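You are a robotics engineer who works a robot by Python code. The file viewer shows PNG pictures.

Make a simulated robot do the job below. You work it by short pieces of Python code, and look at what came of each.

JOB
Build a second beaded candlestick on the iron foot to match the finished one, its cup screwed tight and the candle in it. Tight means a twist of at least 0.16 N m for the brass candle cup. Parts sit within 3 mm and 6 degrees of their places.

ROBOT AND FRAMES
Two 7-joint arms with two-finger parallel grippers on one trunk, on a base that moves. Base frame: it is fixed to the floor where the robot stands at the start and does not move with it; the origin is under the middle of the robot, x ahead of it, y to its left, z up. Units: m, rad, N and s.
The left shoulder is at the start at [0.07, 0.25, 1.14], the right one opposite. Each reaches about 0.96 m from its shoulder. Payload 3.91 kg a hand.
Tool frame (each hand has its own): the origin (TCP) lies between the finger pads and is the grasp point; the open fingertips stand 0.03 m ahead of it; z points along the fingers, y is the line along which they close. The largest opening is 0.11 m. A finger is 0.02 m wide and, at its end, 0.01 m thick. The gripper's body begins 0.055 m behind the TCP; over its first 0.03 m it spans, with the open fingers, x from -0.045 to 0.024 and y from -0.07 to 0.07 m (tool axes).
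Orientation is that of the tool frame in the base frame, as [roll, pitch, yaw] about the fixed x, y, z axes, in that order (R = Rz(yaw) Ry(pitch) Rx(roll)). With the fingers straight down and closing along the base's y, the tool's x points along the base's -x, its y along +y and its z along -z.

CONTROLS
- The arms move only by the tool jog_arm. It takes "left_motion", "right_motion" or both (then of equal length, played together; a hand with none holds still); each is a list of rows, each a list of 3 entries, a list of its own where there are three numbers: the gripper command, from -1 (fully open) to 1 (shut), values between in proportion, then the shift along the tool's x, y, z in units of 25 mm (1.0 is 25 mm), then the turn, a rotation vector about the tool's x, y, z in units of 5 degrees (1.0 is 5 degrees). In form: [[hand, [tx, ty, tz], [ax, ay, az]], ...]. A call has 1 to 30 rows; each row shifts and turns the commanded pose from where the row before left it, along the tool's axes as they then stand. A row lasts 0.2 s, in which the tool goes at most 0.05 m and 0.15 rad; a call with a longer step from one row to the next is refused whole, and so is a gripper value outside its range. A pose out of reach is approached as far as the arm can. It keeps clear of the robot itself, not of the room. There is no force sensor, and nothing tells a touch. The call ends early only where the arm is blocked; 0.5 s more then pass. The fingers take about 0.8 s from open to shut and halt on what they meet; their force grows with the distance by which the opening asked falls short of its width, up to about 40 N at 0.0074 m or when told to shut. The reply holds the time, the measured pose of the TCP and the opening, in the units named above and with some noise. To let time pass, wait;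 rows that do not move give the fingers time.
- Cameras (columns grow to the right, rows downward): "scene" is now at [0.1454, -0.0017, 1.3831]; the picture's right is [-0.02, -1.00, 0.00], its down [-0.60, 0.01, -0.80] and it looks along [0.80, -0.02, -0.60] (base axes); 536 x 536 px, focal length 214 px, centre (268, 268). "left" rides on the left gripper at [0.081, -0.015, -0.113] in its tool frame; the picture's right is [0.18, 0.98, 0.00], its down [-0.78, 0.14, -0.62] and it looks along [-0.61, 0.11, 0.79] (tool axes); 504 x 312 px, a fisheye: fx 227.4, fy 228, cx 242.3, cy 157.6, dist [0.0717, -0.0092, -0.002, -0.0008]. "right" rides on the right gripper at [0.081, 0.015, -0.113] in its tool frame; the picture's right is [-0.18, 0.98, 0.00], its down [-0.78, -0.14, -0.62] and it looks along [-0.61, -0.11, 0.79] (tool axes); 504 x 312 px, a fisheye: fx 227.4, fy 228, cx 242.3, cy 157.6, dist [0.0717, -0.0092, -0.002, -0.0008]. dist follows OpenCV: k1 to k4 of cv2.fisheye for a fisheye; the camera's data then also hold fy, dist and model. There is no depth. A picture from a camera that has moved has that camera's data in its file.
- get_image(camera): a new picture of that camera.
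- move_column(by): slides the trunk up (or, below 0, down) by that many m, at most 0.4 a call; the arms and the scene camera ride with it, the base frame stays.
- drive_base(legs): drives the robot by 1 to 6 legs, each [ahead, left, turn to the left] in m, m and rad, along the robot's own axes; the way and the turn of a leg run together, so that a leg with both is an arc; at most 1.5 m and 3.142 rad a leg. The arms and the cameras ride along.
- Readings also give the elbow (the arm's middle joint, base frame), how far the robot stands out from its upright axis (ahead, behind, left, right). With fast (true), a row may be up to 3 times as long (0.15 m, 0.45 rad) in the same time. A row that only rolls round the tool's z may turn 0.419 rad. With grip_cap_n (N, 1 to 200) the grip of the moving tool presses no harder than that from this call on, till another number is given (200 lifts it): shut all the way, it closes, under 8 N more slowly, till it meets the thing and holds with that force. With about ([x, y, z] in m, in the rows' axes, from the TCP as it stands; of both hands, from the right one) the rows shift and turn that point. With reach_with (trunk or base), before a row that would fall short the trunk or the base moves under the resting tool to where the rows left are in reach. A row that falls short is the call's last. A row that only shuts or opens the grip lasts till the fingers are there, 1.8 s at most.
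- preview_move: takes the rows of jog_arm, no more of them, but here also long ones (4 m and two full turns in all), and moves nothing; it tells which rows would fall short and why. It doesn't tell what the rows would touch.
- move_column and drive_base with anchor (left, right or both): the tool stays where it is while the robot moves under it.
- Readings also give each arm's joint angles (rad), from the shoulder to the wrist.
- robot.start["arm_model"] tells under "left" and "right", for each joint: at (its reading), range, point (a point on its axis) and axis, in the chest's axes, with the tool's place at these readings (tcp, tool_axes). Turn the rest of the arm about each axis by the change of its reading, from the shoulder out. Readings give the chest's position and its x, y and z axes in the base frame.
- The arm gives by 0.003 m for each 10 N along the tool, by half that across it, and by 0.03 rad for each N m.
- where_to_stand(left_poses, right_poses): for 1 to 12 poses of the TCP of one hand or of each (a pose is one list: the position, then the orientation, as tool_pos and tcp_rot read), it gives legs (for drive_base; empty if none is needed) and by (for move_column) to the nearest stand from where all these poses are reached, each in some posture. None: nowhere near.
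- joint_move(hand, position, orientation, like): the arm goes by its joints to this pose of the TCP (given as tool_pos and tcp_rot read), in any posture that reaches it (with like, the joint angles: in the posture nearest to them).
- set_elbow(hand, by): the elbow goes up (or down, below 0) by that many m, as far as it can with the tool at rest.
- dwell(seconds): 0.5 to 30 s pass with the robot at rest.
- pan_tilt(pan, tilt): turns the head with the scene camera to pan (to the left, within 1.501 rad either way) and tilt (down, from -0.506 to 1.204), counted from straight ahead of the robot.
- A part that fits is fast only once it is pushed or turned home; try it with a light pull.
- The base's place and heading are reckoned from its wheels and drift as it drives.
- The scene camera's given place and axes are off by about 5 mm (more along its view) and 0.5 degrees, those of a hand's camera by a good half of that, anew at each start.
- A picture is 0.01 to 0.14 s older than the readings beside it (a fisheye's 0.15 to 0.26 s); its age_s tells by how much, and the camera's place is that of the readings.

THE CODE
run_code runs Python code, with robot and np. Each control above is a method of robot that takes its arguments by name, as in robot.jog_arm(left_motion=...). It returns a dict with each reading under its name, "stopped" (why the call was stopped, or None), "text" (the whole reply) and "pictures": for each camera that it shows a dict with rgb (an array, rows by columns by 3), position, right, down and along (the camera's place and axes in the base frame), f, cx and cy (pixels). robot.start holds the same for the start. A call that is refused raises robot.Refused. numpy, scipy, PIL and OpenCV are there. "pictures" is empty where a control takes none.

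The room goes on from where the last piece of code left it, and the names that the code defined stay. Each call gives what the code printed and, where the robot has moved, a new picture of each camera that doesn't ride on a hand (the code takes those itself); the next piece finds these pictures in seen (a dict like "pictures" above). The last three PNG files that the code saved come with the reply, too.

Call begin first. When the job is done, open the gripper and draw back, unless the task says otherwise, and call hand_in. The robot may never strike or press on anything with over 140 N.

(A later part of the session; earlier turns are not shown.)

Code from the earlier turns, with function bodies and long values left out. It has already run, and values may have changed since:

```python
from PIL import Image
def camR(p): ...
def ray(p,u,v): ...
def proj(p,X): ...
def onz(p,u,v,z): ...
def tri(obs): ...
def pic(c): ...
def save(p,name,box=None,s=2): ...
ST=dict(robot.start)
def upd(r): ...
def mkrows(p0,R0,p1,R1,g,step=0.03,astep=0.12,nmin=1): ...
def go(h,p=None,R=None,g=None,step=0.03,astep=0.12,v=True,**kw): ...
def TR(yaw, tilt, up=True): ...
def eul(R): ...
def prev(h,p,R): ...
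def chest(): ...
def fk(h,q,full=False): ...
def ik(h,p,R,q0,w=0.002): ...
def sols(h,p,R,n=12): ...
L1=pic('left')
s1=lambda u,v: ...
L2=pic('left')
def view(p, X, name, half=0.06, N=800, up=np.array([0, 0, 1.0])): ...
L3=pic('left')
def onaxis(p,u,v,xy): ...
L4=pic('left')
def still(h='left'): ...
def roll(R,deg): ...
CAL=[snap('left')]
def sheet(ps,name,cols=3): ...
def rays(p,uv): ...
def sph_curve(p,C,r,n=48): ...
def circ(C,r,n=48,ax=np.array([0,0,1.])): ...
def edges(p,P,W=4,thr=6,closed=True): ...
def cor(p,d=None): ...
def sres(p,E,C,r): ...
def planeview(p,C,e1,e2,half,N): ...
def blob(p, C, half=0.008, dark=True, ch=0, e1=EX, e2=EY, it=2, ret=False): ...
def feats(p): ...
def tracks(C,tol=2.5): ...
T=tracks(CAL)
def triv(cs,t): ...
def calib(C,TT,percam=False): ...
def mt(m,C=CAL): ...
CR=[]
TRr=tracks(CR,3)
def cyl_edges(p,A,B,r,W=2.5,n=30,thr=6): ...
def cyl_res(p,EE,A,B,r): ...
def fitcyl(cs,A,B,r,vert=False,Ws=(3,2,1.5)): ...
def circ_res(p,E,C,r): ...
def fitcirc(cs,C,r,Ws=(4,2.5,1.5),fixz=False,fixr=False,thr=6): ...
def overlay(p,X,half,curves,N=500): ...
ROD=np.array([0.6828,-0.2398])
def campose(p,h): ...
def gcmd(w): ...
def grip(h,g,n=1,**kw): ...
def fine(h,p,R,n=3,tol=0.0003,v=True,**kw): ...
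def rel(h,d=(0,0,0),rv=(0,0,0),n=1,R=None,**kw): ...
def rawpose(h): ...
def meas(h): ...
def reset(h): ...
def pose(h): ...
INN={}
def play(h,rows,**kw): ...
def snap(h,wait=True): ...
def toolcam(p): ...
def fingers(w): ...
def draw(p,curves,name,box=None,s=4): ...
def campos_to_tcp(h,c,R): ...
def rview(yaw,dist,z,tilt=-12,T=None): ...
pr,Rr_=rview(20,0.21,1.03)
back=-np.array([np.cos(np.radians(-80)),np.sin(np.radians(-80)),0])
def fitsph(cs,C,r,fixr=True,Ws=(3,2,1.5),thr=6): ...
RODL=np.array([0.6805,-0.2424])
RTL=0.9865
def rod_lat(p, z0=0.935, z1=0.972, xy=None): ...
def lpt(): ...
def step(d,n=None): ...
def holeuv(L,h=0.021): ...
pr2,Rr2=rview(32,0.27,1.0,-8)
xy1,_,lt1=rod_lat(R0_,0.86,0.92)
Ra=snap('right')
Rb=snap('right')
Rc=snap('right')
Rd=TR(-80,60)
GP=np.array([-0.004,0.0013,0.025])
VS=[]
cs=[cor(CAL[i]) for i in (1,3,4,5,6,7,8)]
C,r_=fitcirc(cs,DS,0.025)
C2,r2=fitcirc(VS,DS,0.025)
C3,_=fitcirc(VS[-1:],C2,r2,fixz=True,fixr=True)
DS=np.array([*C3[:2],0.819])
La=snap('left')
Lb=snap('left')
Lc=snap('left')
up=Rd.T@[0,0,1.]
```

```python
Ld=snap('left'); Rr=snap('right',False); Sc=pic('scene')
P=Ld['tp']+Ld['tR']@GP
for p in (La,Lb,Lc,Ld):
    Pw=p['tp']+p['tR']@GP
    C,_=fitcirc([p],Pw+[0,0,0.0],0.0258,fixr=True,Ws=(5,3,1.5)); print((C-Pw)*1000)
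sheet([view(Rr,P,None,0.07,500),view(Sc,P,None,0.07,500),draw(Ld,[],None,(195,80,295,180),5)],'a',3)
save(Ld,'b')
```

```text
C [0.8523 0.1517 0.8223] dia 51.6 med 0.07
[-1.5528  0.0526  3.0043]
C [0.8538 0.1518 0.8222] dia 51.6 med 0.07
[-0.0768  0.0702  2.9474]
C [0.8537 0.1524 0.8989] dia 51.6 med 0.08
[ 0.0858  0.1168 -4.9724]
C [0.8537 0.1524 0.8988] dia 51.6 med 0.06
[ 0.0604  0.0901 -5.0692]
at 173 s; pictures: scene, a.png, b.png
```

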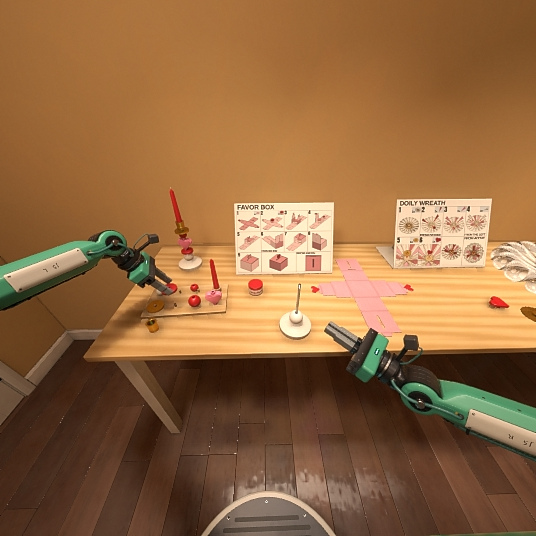

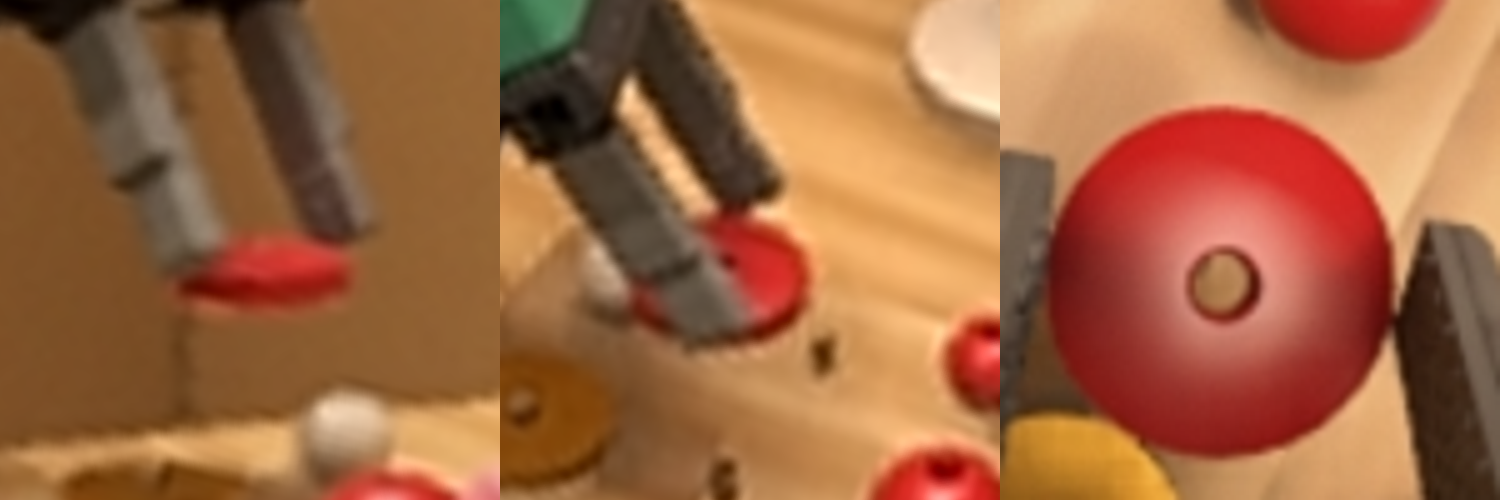

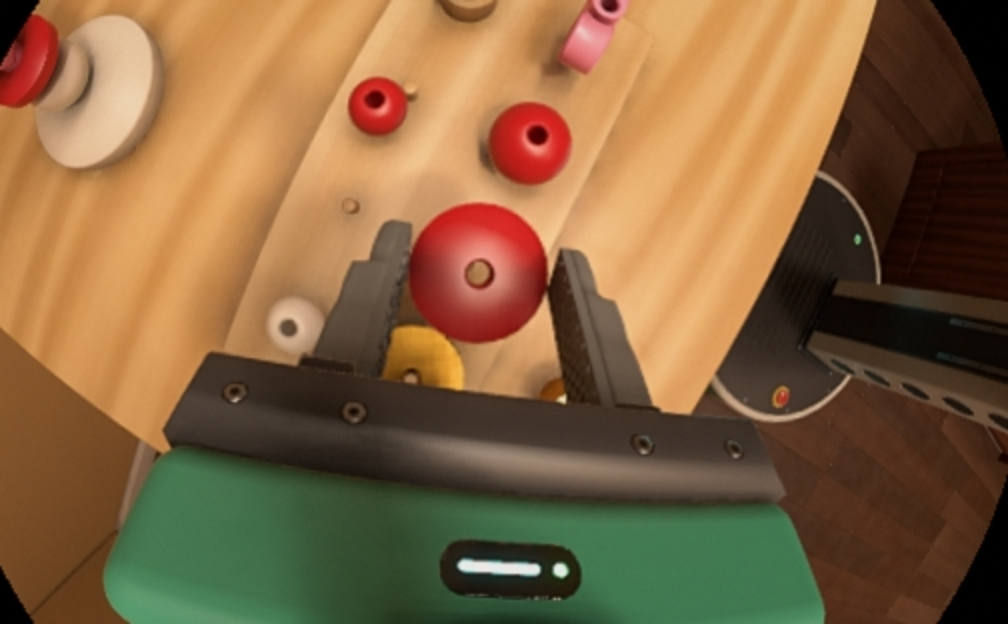

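```python
def discoff(p,r=0.0258,dz=0.0,Ws=(5,3,1.5)):
    Pw=p['tp']+p['tR']@GP
    import io,contextlib
    with contextlib.redirect_stdout(io.StringIO()): C,_=fitcirc([p],Pw+[0,0,dz],r,fixr=True,Ws=Ws)
    return (C-Pw)*1000
T0=np.array([0.745,0.11])
go('left',np.r_[T0,0.90]-Rd@GP,Rd,step=0.008)
go('left',np.r_[T0,0.824]-Rd@GP,Rd,step=0.006)
L=snap('left'); print(discoff(L,dz=-0.005))
for k in range(6):
    step([0,0,-0.002],2); L=snap('left'); o=discoff(L,dz=-0.005); print((L['tp']+L['tR']@GP),o,ST['left_opening'])
    if o[2]>-4.2: break
save(L,'a')
```

```text
left at [0.7453 0.1188 0.9243] err mm [ 0.6 -0.3  0.7] deg [ 0. -0. -0.] open 0.051
left at [0.7451 0.1191 0.8475] err mm [ 0.3 -0.  -0.2] deg [-0. -0.  0.] open 0.051
[ 0.0524  0.0899 -4.7902]
[0.7452 0.1098 0.8219] [ 0.0543  0.0943 -4.7833] 0.051
[0.7452 0.1098 0.8199] [ 0.0471  0.0906 -4.7936] 0.051
[0.7452 0.1098 0.8177] [ 0.0451  0.077  -4.8736] 0.051
[0.7453 0.1098 0.8155] [ 0.0318  0.0723 -4.9503] 0.051
[0.7453 0.1097 0.8138] [ 0.0178  0.1043 -4.7873] 0.051
[0.7454 0.1096 0.8123] [ 0.0224  0.1575 -3.8759] 0.0511
at 187 s; pictures: scene, a.png
```

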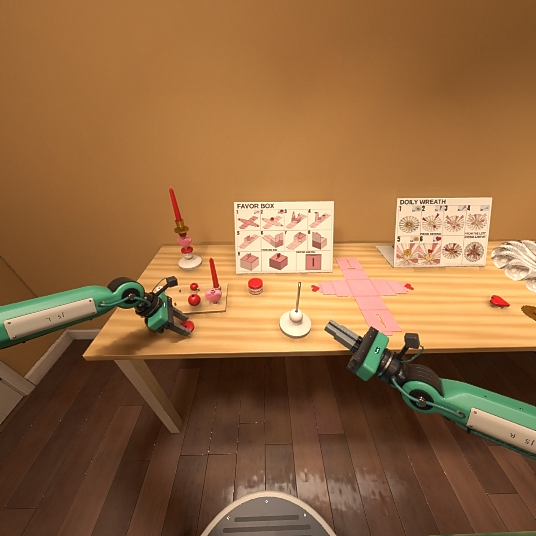

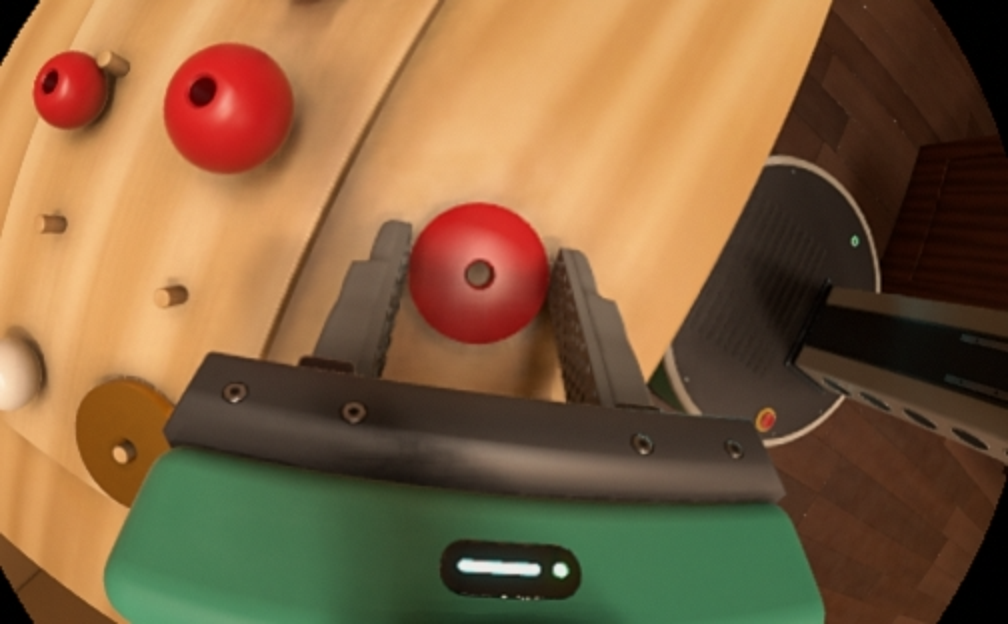

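```python
grip('left',gcmd(0.060))
for C_,TT in((CAL,T),(CR,TRr)):
    cs=[cor(c) for c in C_]
    P=np.array([tri([(cs[i],*uv) for i,uv in t])[0] for t in TT if len(t)>=3])
    z=np.sort(P[(P[:,2]<0.815)&(P[:,2]>0.78),2]); print(len(z),np.round(z[::max(1,len(z)//25)],4))
L=snap('left'); print(discoff(L,dz=-0.004))
```

```text
left opening 0.0601
72 [0.7918 0.7933 0.7947 0.7951 0.7955 0.7961 0.7969 0.7974 0.7978 0.7981
 0.799  0.799  0.7995 0.7996 0.7998 0.8    0.8002 0.8012 0.8016 0.802
 0.8025 0.8027 0.8051 0.807  0.8075 0.8079 0.8088 0.809  0.8095 0.8108
 0.8121 0.8125 0.8133 0.8141 0.8145 0.8146]
68 [0.7881 0.794  0.795  0.7966 0.7977 0.7988 0.7997 0.7998 0.8    0.801
 0.802  0.8027 0.803  0.8034 0.8041 0.8053 0.8073 0.8078 0.8086 0.8095
 0.8095 0.81   0.8104 0.8106 0.8111 0.8117 0.8119 0.8124 0.8124 0.8125
 0.8133 0.8138 0.8143 0.8146]
[ 0.0608  0.0573 -0.9152]
at 189 s; pictures: scene
```

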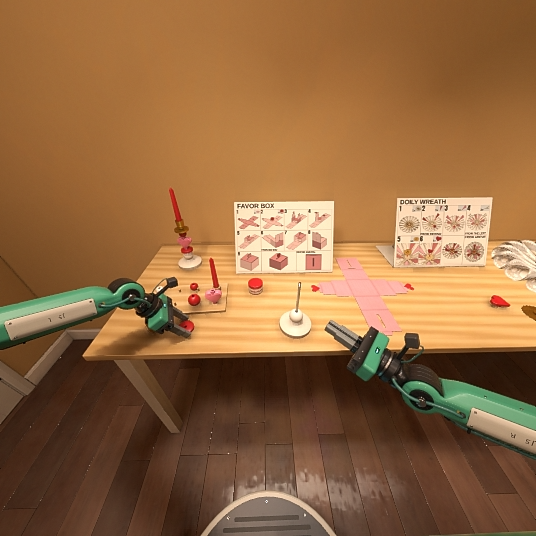

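```python
step([0,0,-0.003],2); L=snap('left'); print(discoff(L),INN['left'])
grip('left',1,grip_cap_n=20); L=snap('left'); print(discoff(L),ST['left_opening'])
step([0,0,0.004],2); L=snap('left'); print(discoff(L),ST['left_opening'])
step([0,0,0.03],4); L=snap('left'); print(discoff(L),ST['left_opening'])
save(L,'a')
```

```text
[ 0.1346 -0.3935  2.145 ] (array([ 0.5, -0.5, -1.1]), array([-0.23,  0.07,  0.06]))
left opening 0.0513
[ 0.0145 -0.4701  2.5082] 0.0513
[ 0.0359 -0.4812  2.4508] 0.0513
[ 0.044  -0.4549  2.3956] 0.0513
at 194 s; pictures: scene, a.png
```

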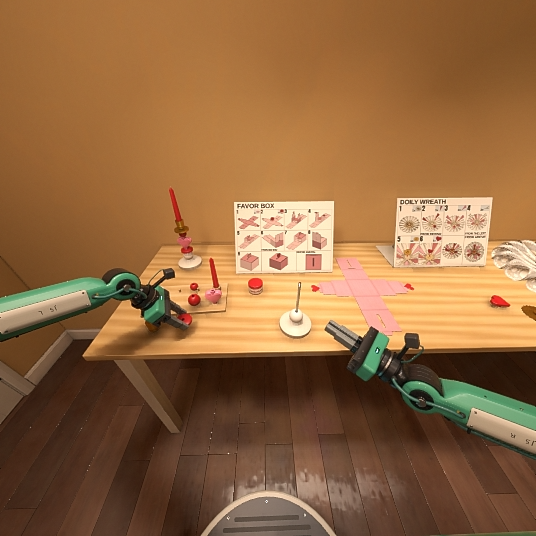

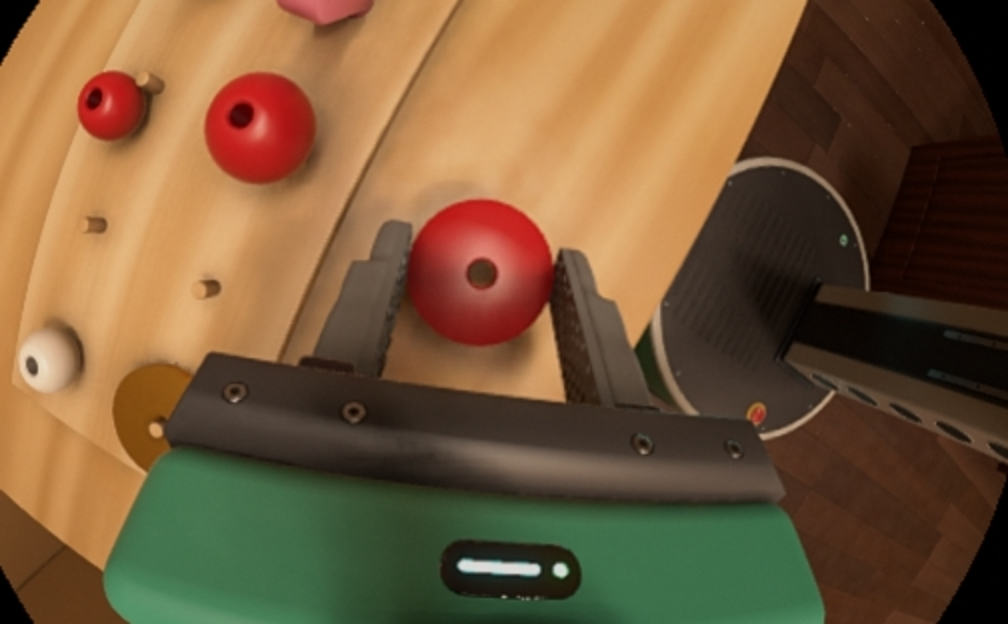

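```python
HB=GP+Rd.T@(np.array([0.04,-0.46,2.4-4])/1000)   # disc centre in tool
go('left',[0.73,0.08,1.06],Rd)
go('right',pr,Rr_)
go('left',np.r_[RODL,1.06]+0.045*back-Rd@HB,Rd)
go('left',np.r_[RODL,1.002]+0.04*back-Rd@HB,Rd)
L=snap('left');Rr=snap('right',False)
V=view(L,[*RODL,RTL],None,0.015,600)
sheet([V,overlay(Rr,[*ROD+0.025*back[:2],1.0],0.06,[circ(lpt()+[0.002,0.002,0.004],0.0258)],600)],'a',2)
save(L,'b')
```

```text
left at [0.7294 0.0804 1.0596] err mm [-0.6  0.4 -0.4] deg [-0.1  0.1  0. ] open 0.0513
right at [ 0.5919 -0.2434  0.974 ] err mm [-0.4 -0.  -0.7] deg [-0.1  0.1  0.1] open 0.0059
left at [ 0.6731 -0.1898  1.0845] err mm [ 0.7 -1.3 -0.8] deg [ 0.2 -0.2  0.1] open 0.0513
left at [ 0.6732 -0.1934  1.0271] err mm [-0.   0.  -0.2] deg [-0.1  0.   0. ] open 0.0513
at 202 s; pictures: scene, a.png, b.png
```

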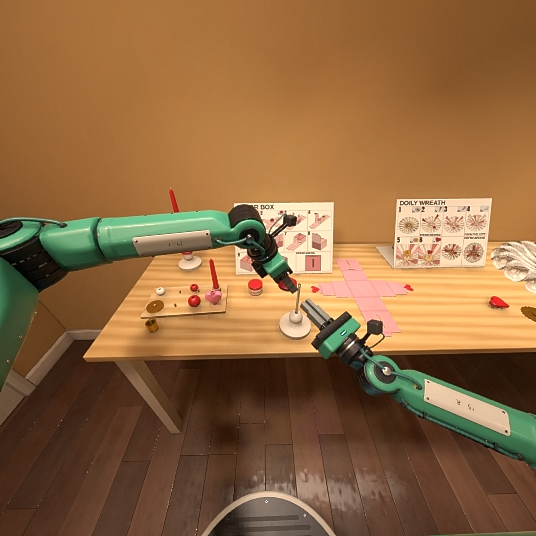

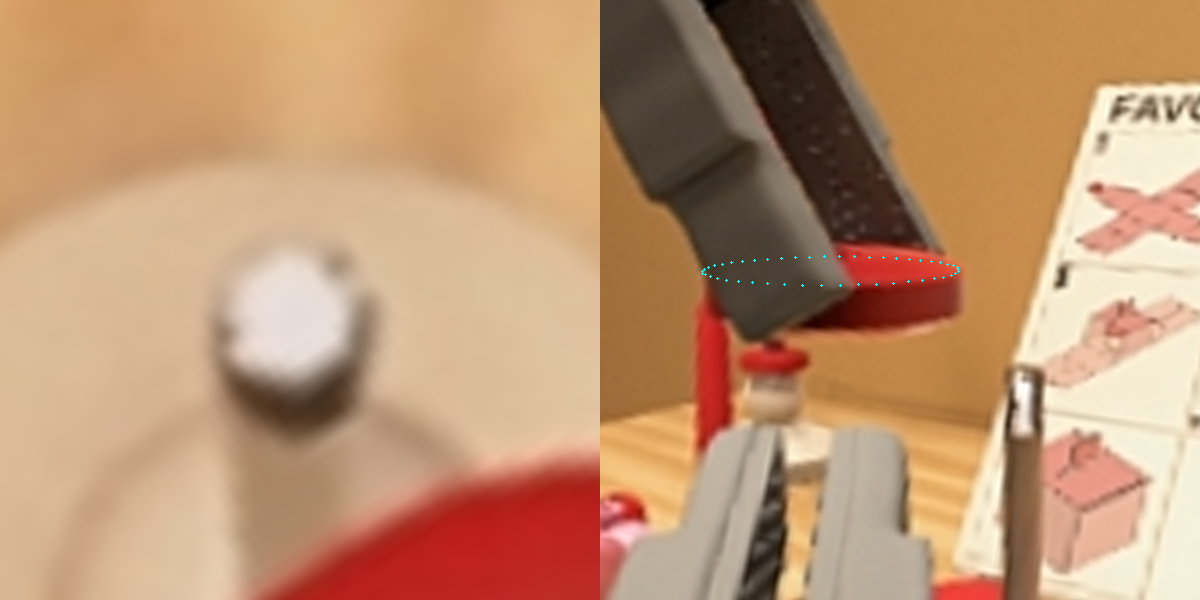

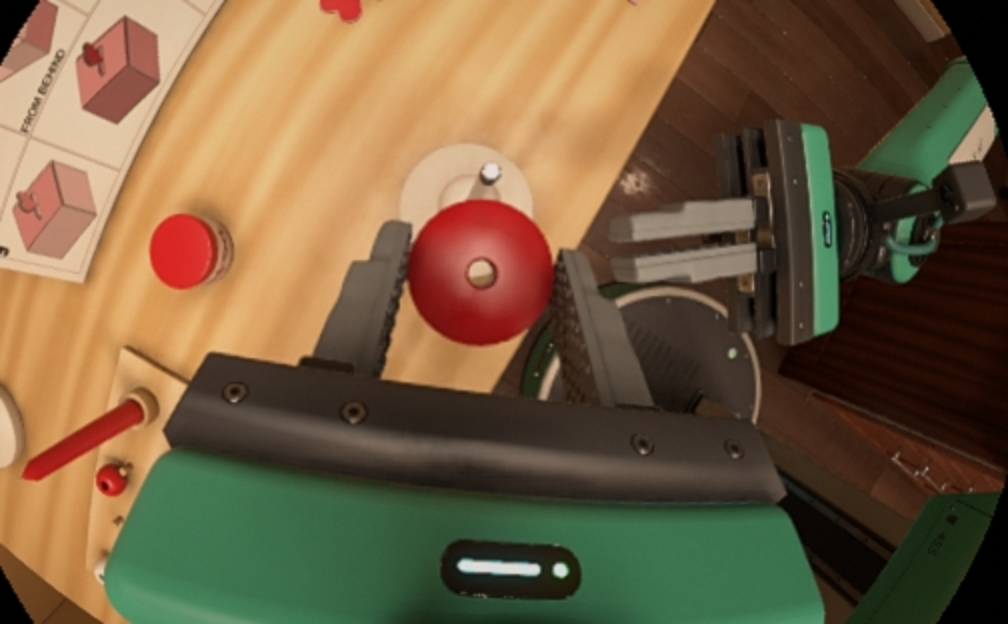

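```python
tip=onz(V,295,316,RTL); print(tip,lpt())
d=tip-lpt(); d[2]=-0.003; step(d,5)
L=snap('left');Rr=snap('right',False)
up=Rd.T@[0,0,1.]
tl=toolcam(L)
sheet([draw(tl,[circ(HB+up*0.008,0.0047,24,up),circ(HB-up*0.0125,0.003,16,up)],None,(226,121,256,151),20),view(Rr,[*ROD,0.995],None,0.04,600)],'a',2)
```

```text
[ 0.6809 -0.2417  0.9865] [ 0.6735 -0.203   1.0018]
at 204 s; pictures: scene, a.png
```

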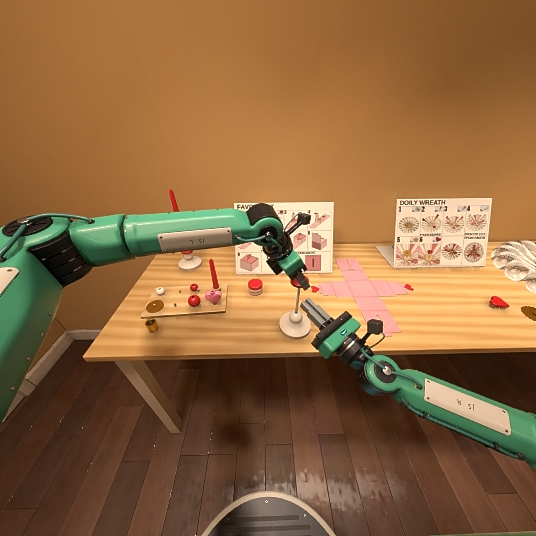

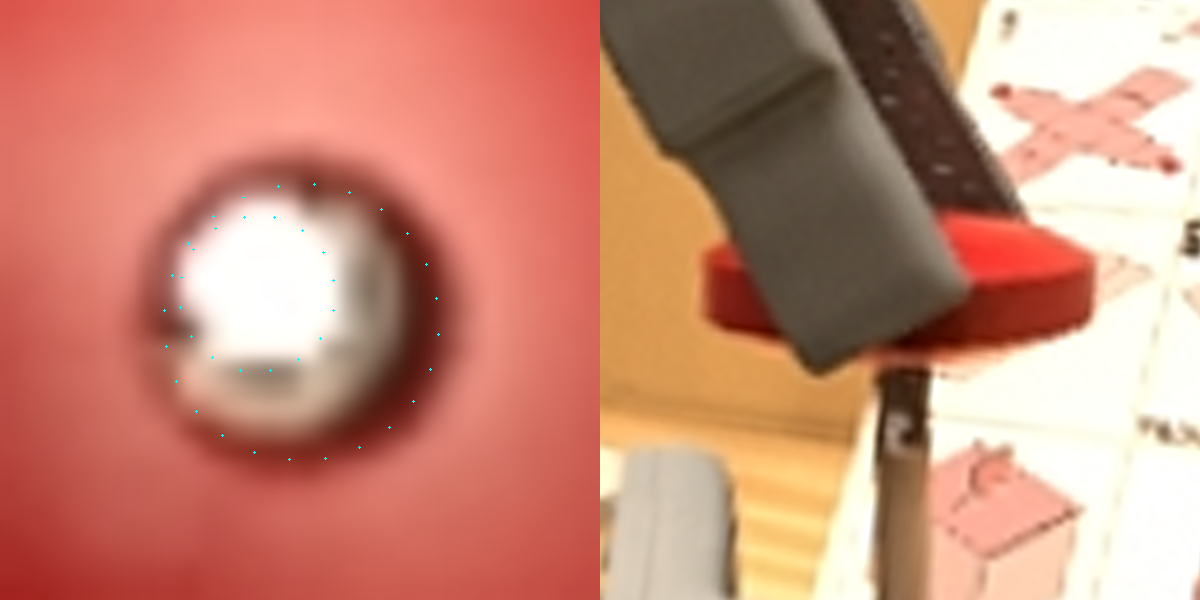

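```python
step(-back*0.0005)
ims=[]
for dz in (0.008,0.012):
    step([0,0,-dz]); L=snap('left');Rr=snap('right',False)
    o=discoff(L,dz=0.002); print(lpt(),o,INN['left'])
    ims+=[draw(L,[],None,(216,111,266,161),8),view(Rr,[*ROD,0.985],None,0.04,400)]
    if o[2]>3.5 or abs(INN['left'][0][2])>2.2: break
sheet(ims,'a',2)
```

```text
[ 0.6806 -0.2417  0.9899] [-0.019  -0.5031  2.1624] (array([ 0.4, -1.5, -1. ]), array([-0.02,  0.03, -0.  ]))
[ 0.6806 -0.2417  0.9779] [-0.0103 -0.5103  2.1411] (array([ 0.1, -0. , -0.2]), array([ 0.02,  0.07, -0.03]))
at 208 s; pictures: scene, a.png
```

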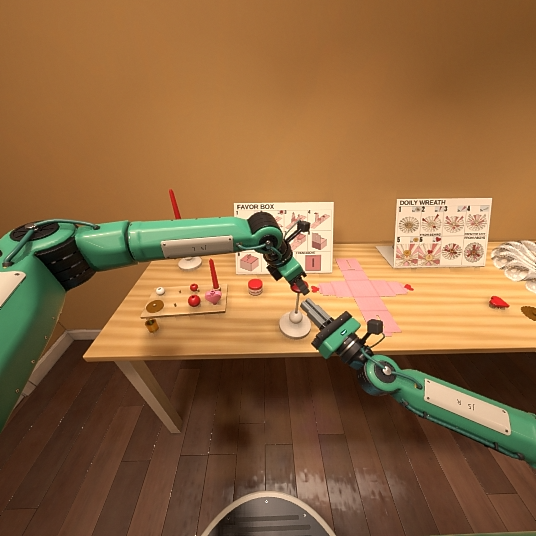

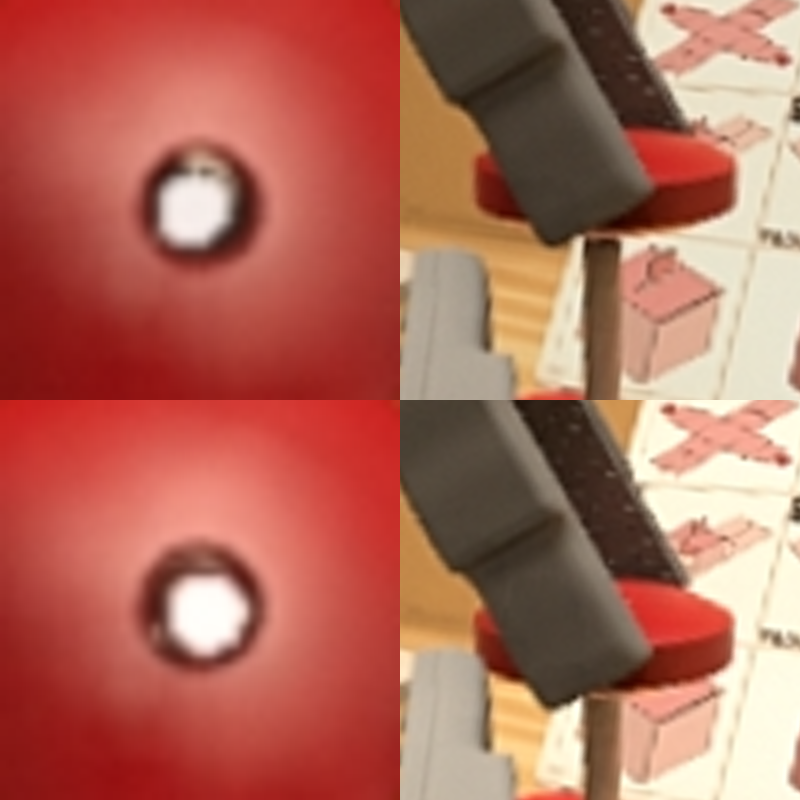

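```python
go('right',pr2,Rr2)
ims=[]
for dz in (0.04,0.035):
    step([0,0,-dz],7); L=snap('left');Rr=snap('right',False)
    print(lpt(),INN['left'],ST['left_opening'])
    ims+= [view(Rr,[*ROD,0.93],None,0.11,550),draw(L,[],None,(190,80,300,190),5)]
sheet(ims,'a',2)
```

```text
right at [ 0.5402 -0.2971  0.9357] err mm [-0.6 -0.6 -0.3] deg [-0. -0. -0.] open 0.0059
[ 0.6807 -0.2416  0.9377] (array([ 0.1,  0.5, -1. ]), array([-0.03, -0.05,  0.07])) 0.0513
[ 0.6806 -0.2415  0.9027] (array([-0.4,  0.4,  0.2]), array([-0.02,  0.01,  0.04])) 0.0513
at 214 s; pictures: scene, a.png
```

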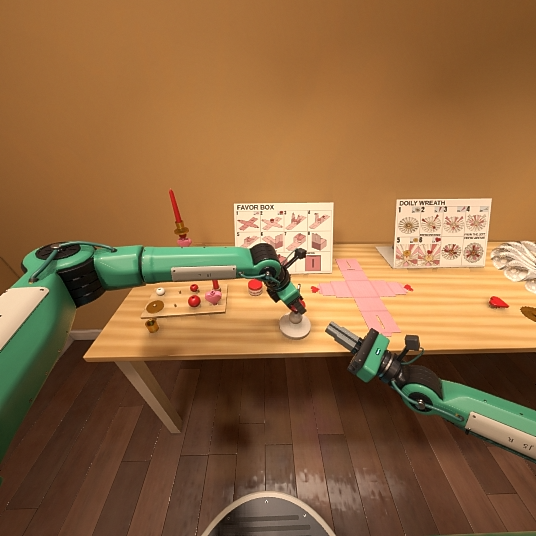

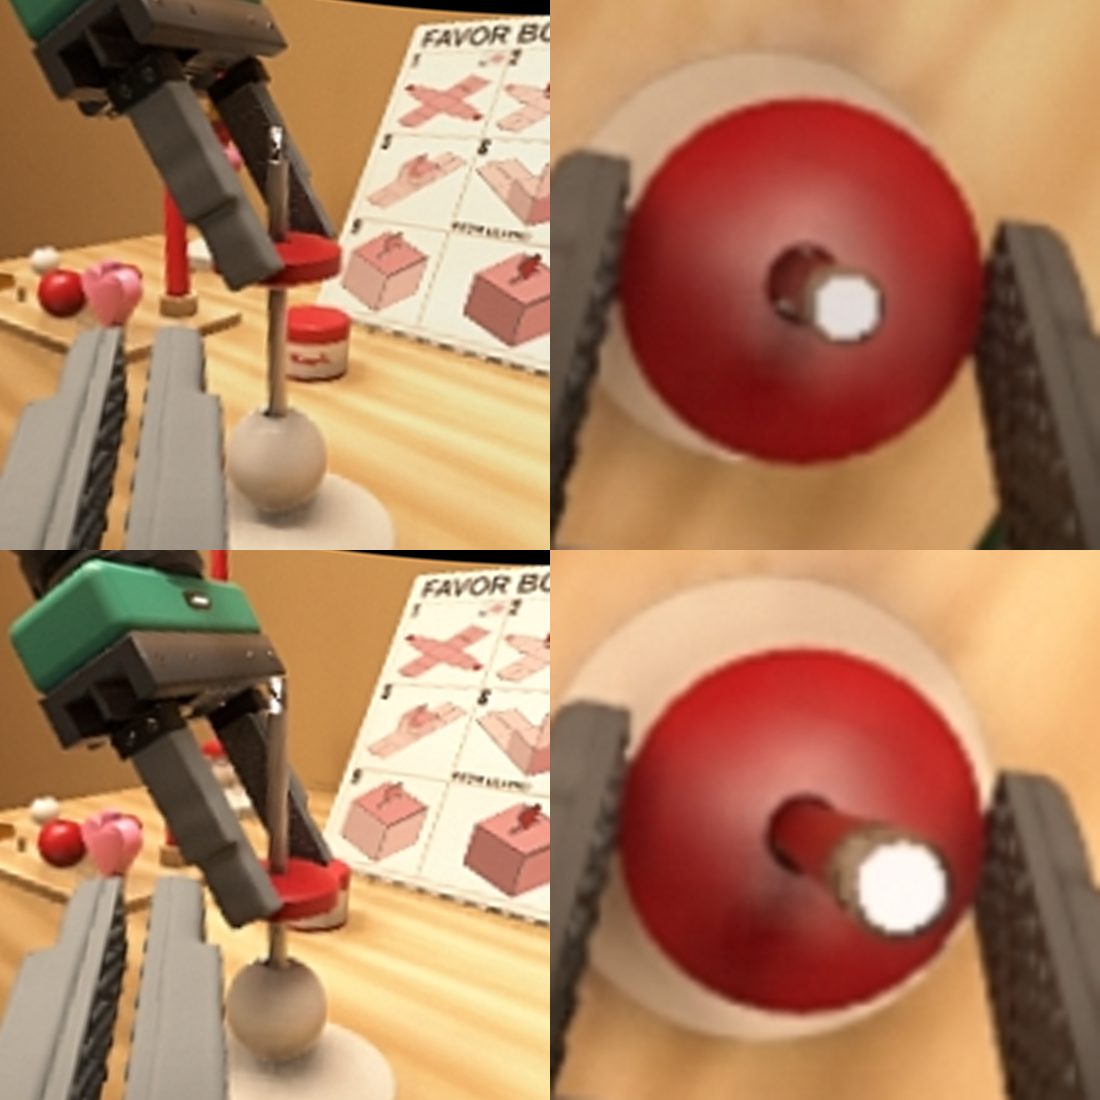

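```python
step([0,0,-0.0225],6); Ra=snap('right')
grip('left',gcmd(0.072))
go('left',pose('left')[0]+0.05*back+[0,0,0.02],step=0.015)
go('left',pose('left')[0]+0.04*back+[0,0,0.15])
Rc=snap('right')
sheet([view(r_,[*ROD,0.9],None,0.12,500) for r_ in (Ra,Rc)],'a',2)
for p in (L1,L2,L3,L4): p['hand']='left'
HT0=np.array([0.8335,0.0123,0.855])
ims=[view(cor(c),HT0,None,0.045,350) for c in (CAL[1],CAL[3],CAL[4],CAL[5],CAL[6],VS[2])]
sheet(ims,'b',3)
```

```text
left opening 0.0719
left at [ 0.6721 -0.1825  0.9257] err mm [0.5 0.2 0.2] deg [ 0.  0. -0.] open 0.0719
left at [ 0.6657 -0.1436  1.0762] err mm [ 0.5 -0.5  0.5] deg [ 0.1 -0.  -0. ] open 0.0719
at 220 s; pictures: scene, a.png, b.png
```

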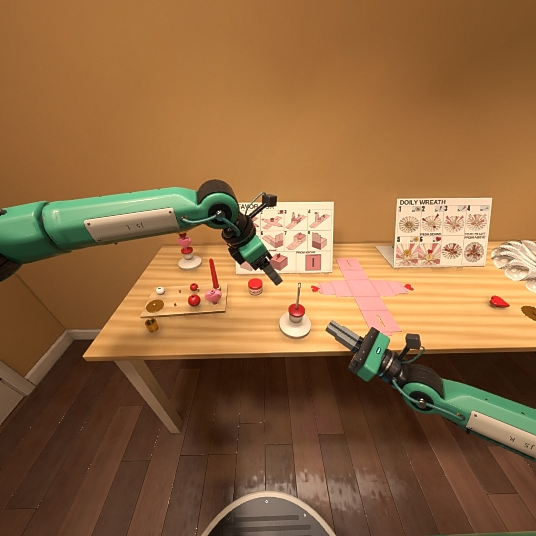

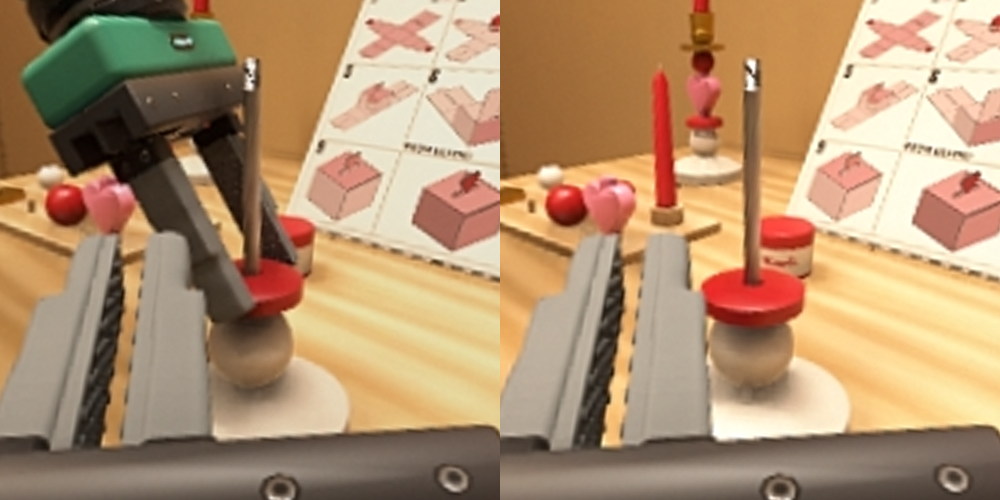

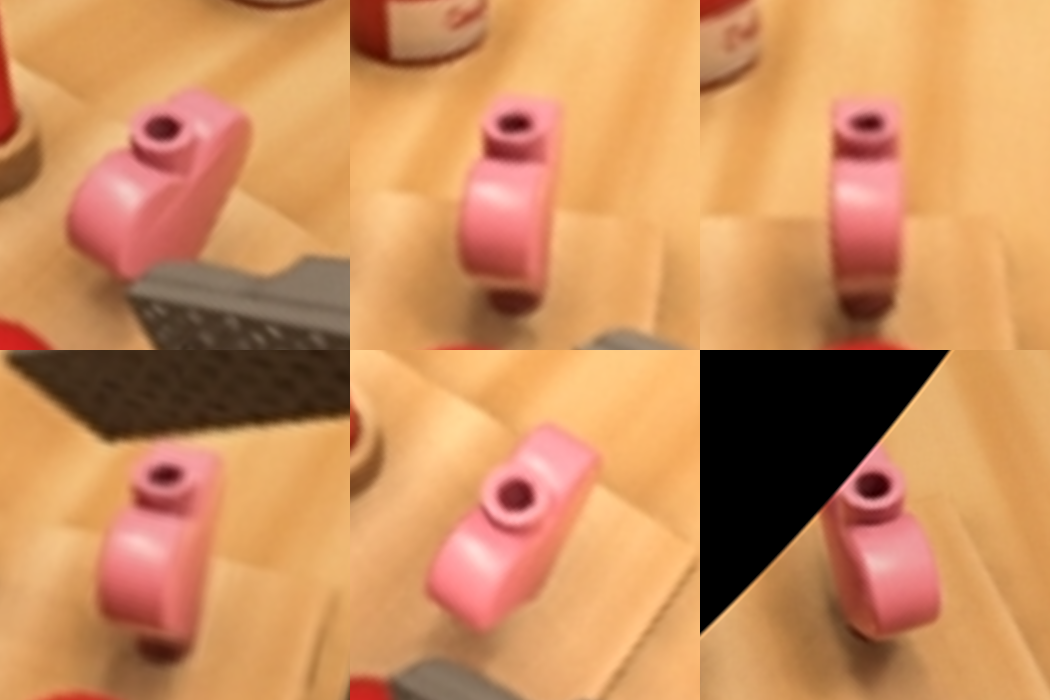

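```python
cs=[cor(p) for p in (L2,L3,L4,CAL[8],CAL[3],CAL[4])]
MC,mr=fitcirc([cor(p) for p in (L2,L3,L4,CAL[3],CAL[4],CAL[8],CAL[6],CAL[7])],[1.118,0.122,0.815],0.0515,Ws=(5,3,1.5))
VH=[view(c,[*MC[:2],0.922],None,0.045,500) for c in cs]
sheet(VH,'a',3)
print([np.degrees(np.arctan2(*(MC[:2]-c['position'][:2])[::-1])).round(1) for c in cs])
print(np.degrees(np.arctan2(*(HT0[:2]-cor(CAL[4])['position'][:2])[::-1])))
```

```text
C [1.1249 0.1178 0.8159] dia 102.98 med 0.53
[np.float64(-31.8), np.float64(-33.6), np.float64(-10.8), np.float64(-5.1), np.float64(-25.5), np.float64(-36.9)]
-98.0027887252687
at 220 s; pictures: a.png
```

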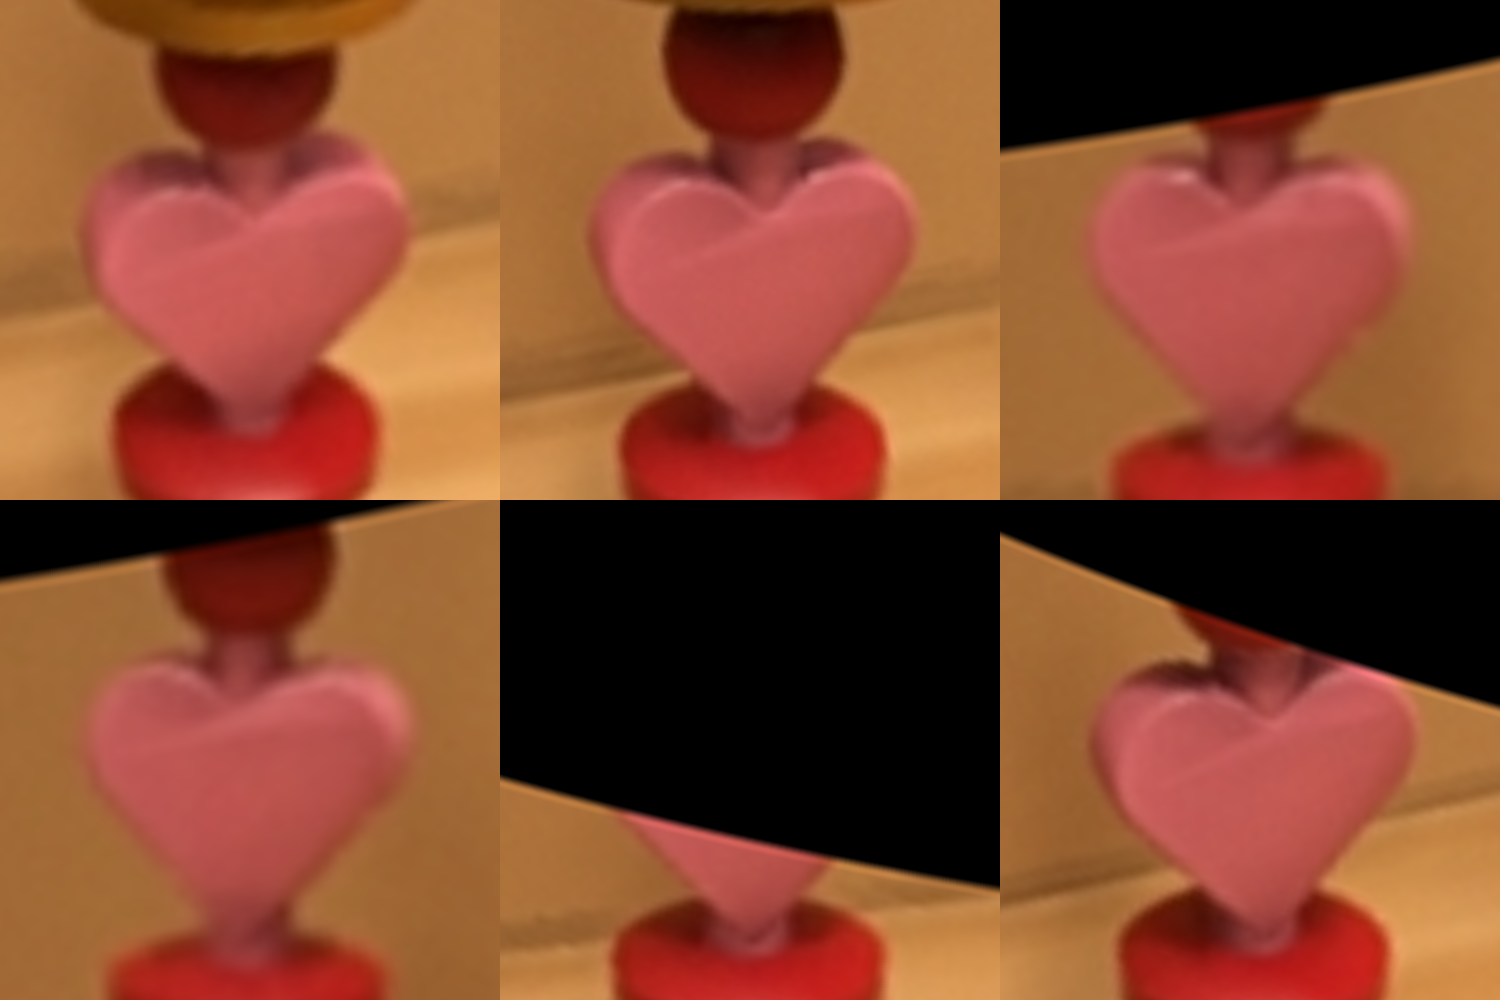

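```python
Rh=TR(-98,48); GP=np.array([0,0.0013,0.018]); HG=np.array([0.8335,0.0123,0.850])
bk=-Rh[:,2]*[1,1,0]; bk/=np.linalg.norm(bk)
print(prev('left',HG+[0,0,0.2]-Rh@GP,Rh))
go('left',[0.76,0.0,1.08],TR(-90,52),g=gcmd(0.04))
go('left',HG+[0,0,0.16]+0.03*bk-Rh@GP,Rh)
VS=[]
for d in [np.array([-0.04,0,0.07])+0.03*bk,np.array([0,0,0.05])+0.06*bk,np.array([0,0,0.05])]:
    go('left',HG+d-Rh@GP,Rh,v=False); VS.append(snap('left'))
print(ST['left_joint angles'])
obs=[(c,*blob(c,[0.8335,0.0123,0.8723],0.007)) for c in VS]
X,res=tri(obs);print(X,res,[blob(c,X,0.007,ret=True)[1:] for c in VS])
sheet(VS,'a',2)
im,_=planeview(VS[-1],[*X[:2],0.855],np.cross(-bk,[0,0,1.]),bk,0.04,600); Image.fromarray(im).save('b.png')
```

```text
every row is in reach
left at [0.7594 0.0007 1.0809] err mm [-0.6  0.7  0.9] deg [ 0.   0.  -0.1] open 0.0418
left at [0.8408 0.0537 1.0236] err mm [ 0.2 -0.1  0.2] deg [ 0.1  0.1 -0. ] open 0.0401
[1.349, 0.738, -1.431, 1.347, -1.096, 1.112, -1.084]
[0.834  0.0127 0.8658] [array([-1. , -0.2]), array([0. , 0.7]), array([ 1.1, -0.5])] [(array([0.8326, 0.0132, 0.8658]), np.float64(0.010655867050572742)), (array([0.834 , 0.012 , 0.8658]), np.float64(0.008841995641274445)), (array([0.8349, 0.0131, 0.8658]), np.float64(0.009498932144567))]
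at 228 s; pictures: scene, a.png, b.png
```

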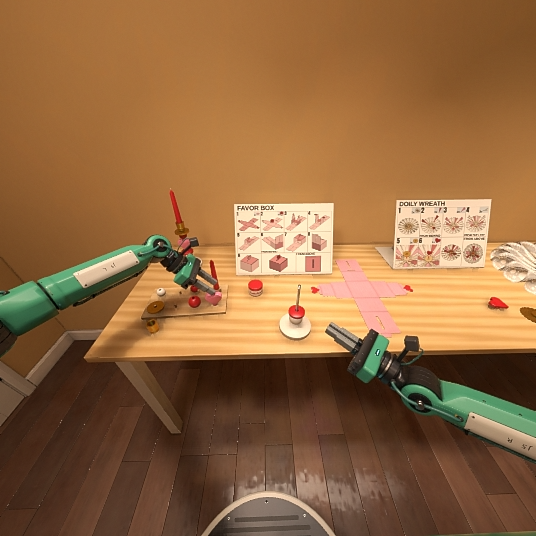

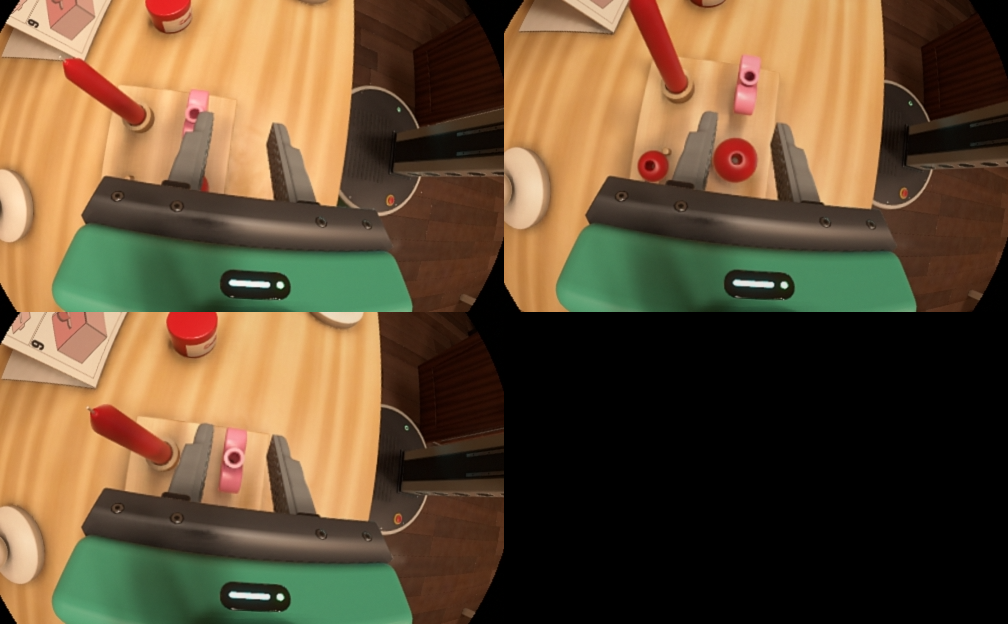

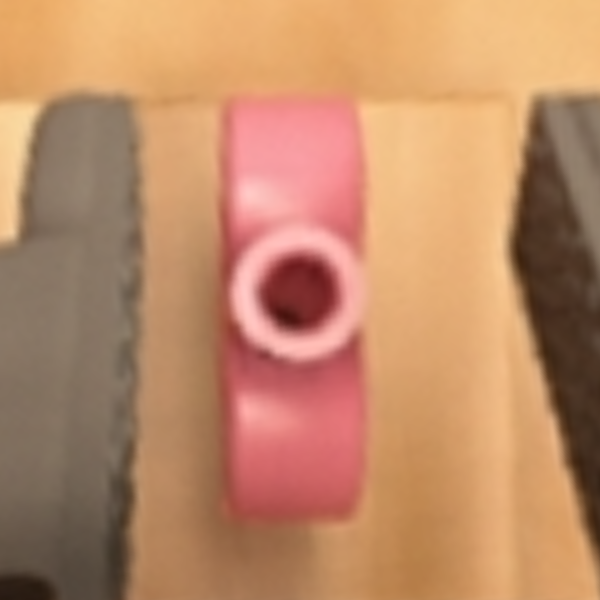

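```python
HB=GP.copy()
def tgt(p,C,half=0.007,**kw): return blob(p,C,half,ret=True,**kw)[1]
c=tgt(VS[-1],[*X[:2],0.871]);print(c)
go('left',np.r_[c[:2],0.849]-Rh@GP,Rh,step=0.008)
L=snap('left'); c=tgt(L,[*c[:2],0.871]); d=c-lpt(); print(d*1000); d[2]=0
step(d); La=snap('left'); print((tgt(La,[*c[:2],0.871])-lpt())*1000)
grip('left',1,grip_cap_n=20); Lb=snap('left')
up=Rh.T@[0,0,1.]; e1=Rh.T@bk; e2=np.cross(up,e1)
def htop(L,h=0.022,half=0.007):
    uv,C,dia=blob(toolcam(L),GP+up*h,half,e1=e1,e2=e2,ret=True); return np.round([(C-GP)@e1*1000,(C-GP)@e2*1000,dia*1000],2)
print(htop(La),htop(Lb))
for dz in (0.004,0.008,0.012):
    step([0,0,dz]); Lc=snap('left'); print(htop(Lc),INN['left'],ST['left_opening'])
sheet([draw(p,[],None,(190,75,300,185),4) for p in (La,Lb,Lc)],'a',3)
```

```text
[0.8354 0.0137 0.871 ]
left at [0.8385 0.0255 0.8621] err mm [ 0.2  0.1 -0.3] deg [ 0.  -0.  -0.1] open 0.0401
[-0.7803 -0.2115 22.2734]
[-0.6845 -0.1889 22.3881]
left opening 0.0174
[-0.36  0.69  9.12] [-0.61  0.39  9.02]
[-0.61  0.38  8.87] (array([ 1.3, -0.2, -0.6]), array([-0.16,  0.23, -0.02])) 0.0174
[-0.62  0.38  9.04] (array([ 0.8, -0.7, -0.2]), array([-0.07,  0.18, -0.  ])) 0.0174
[-0.62  0.33  9.11] (array([-0.5,  0.4, -0.7]), array([-0.08,  0.16,  0.02])) 0.0174
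at 237 s; pictures: scene, a.png
```

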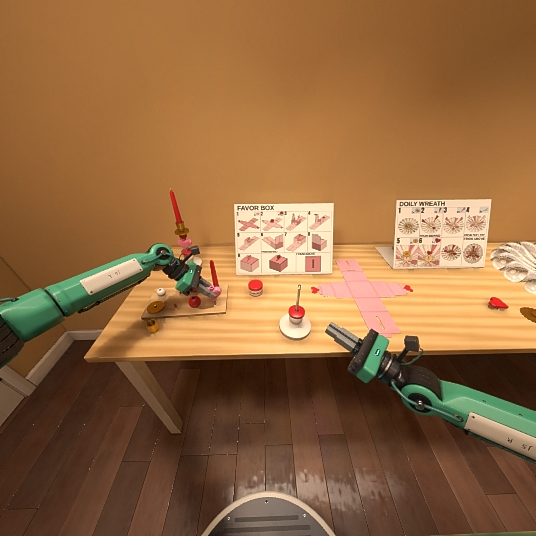

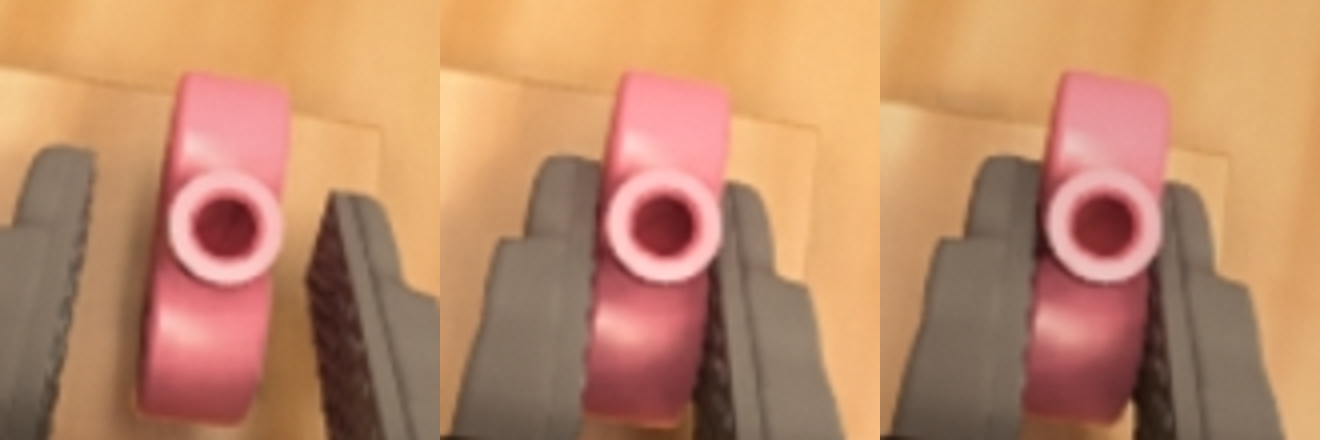

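```python
go('left',pose('left')[0]+[0,0,0.20])
Rh2=TR(-109,48); back=-Rh2[:,2]*[1,1,0]; back/=np.linalg.norm(back); side=np.array([-back[1],back[0],0])
HB=GP-0.0006*e1+0.0002*e2
pr3,Rr3=rview(8,0.215,1.035,-16); print(prev('right',pr3,Rr3), prev('left',np.r_[RODL,1.1]+0.045*back-Rh2@HB,Rh2))
go('left',np.r_[RODL,1.09]+0.045*back-Rh2@HB,Rh2)
go('right',pr3,Rr3)
go('left',np.r_[RODL,1.032]+0.04*back-Rh2@HB,Rh2)
print(ST['left_joint angles'],ST['right_joint angles'])
L=snap('left');Rr=snap('right',False)
V=view(L,[*RODL,RTL],None,0.015,600); P=lpt()+[0.002,0.002,0]
sheet([V,overlay(Rr,P,0.06,[np.linspace(P-[0,0,0.04],P+[0,0,0.022],20)],600)],'a',2)
save(L,'b');save(Rr,'c')
```

```text
left at [0.8382 0.026  1.0856] err mm [-0.3  0.6 -0.1] deg [-0.   0.1  0. ] open 0.0174
every row is in reach every row is in reach
left at [ 0.7012 -0.1885  1.1036] err mm [ 0.6 -0.1  0.2] deg [-0.  -0.   0.3] open 0.0174
right at [ 0.5919 -0.2243  0.9888] err mm [-0.2  0.   0.2] deg [0.  0.1 0.2] open 0.0059
left at [ 0.6985 -0.1928  1.0444] err mm [-0.5  0.3 -1. ] deg [ 0. -0. -0.] open 0.0174
[1.562, 0.422, -1.447, 1.552, -1.155, 1.084, -0.665] [0.353, 0.761, -0.932, 2.321, -0.977, -0.7, -1.607]
at 244 s; pictures: scene, a.png, b.png, c.png
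```

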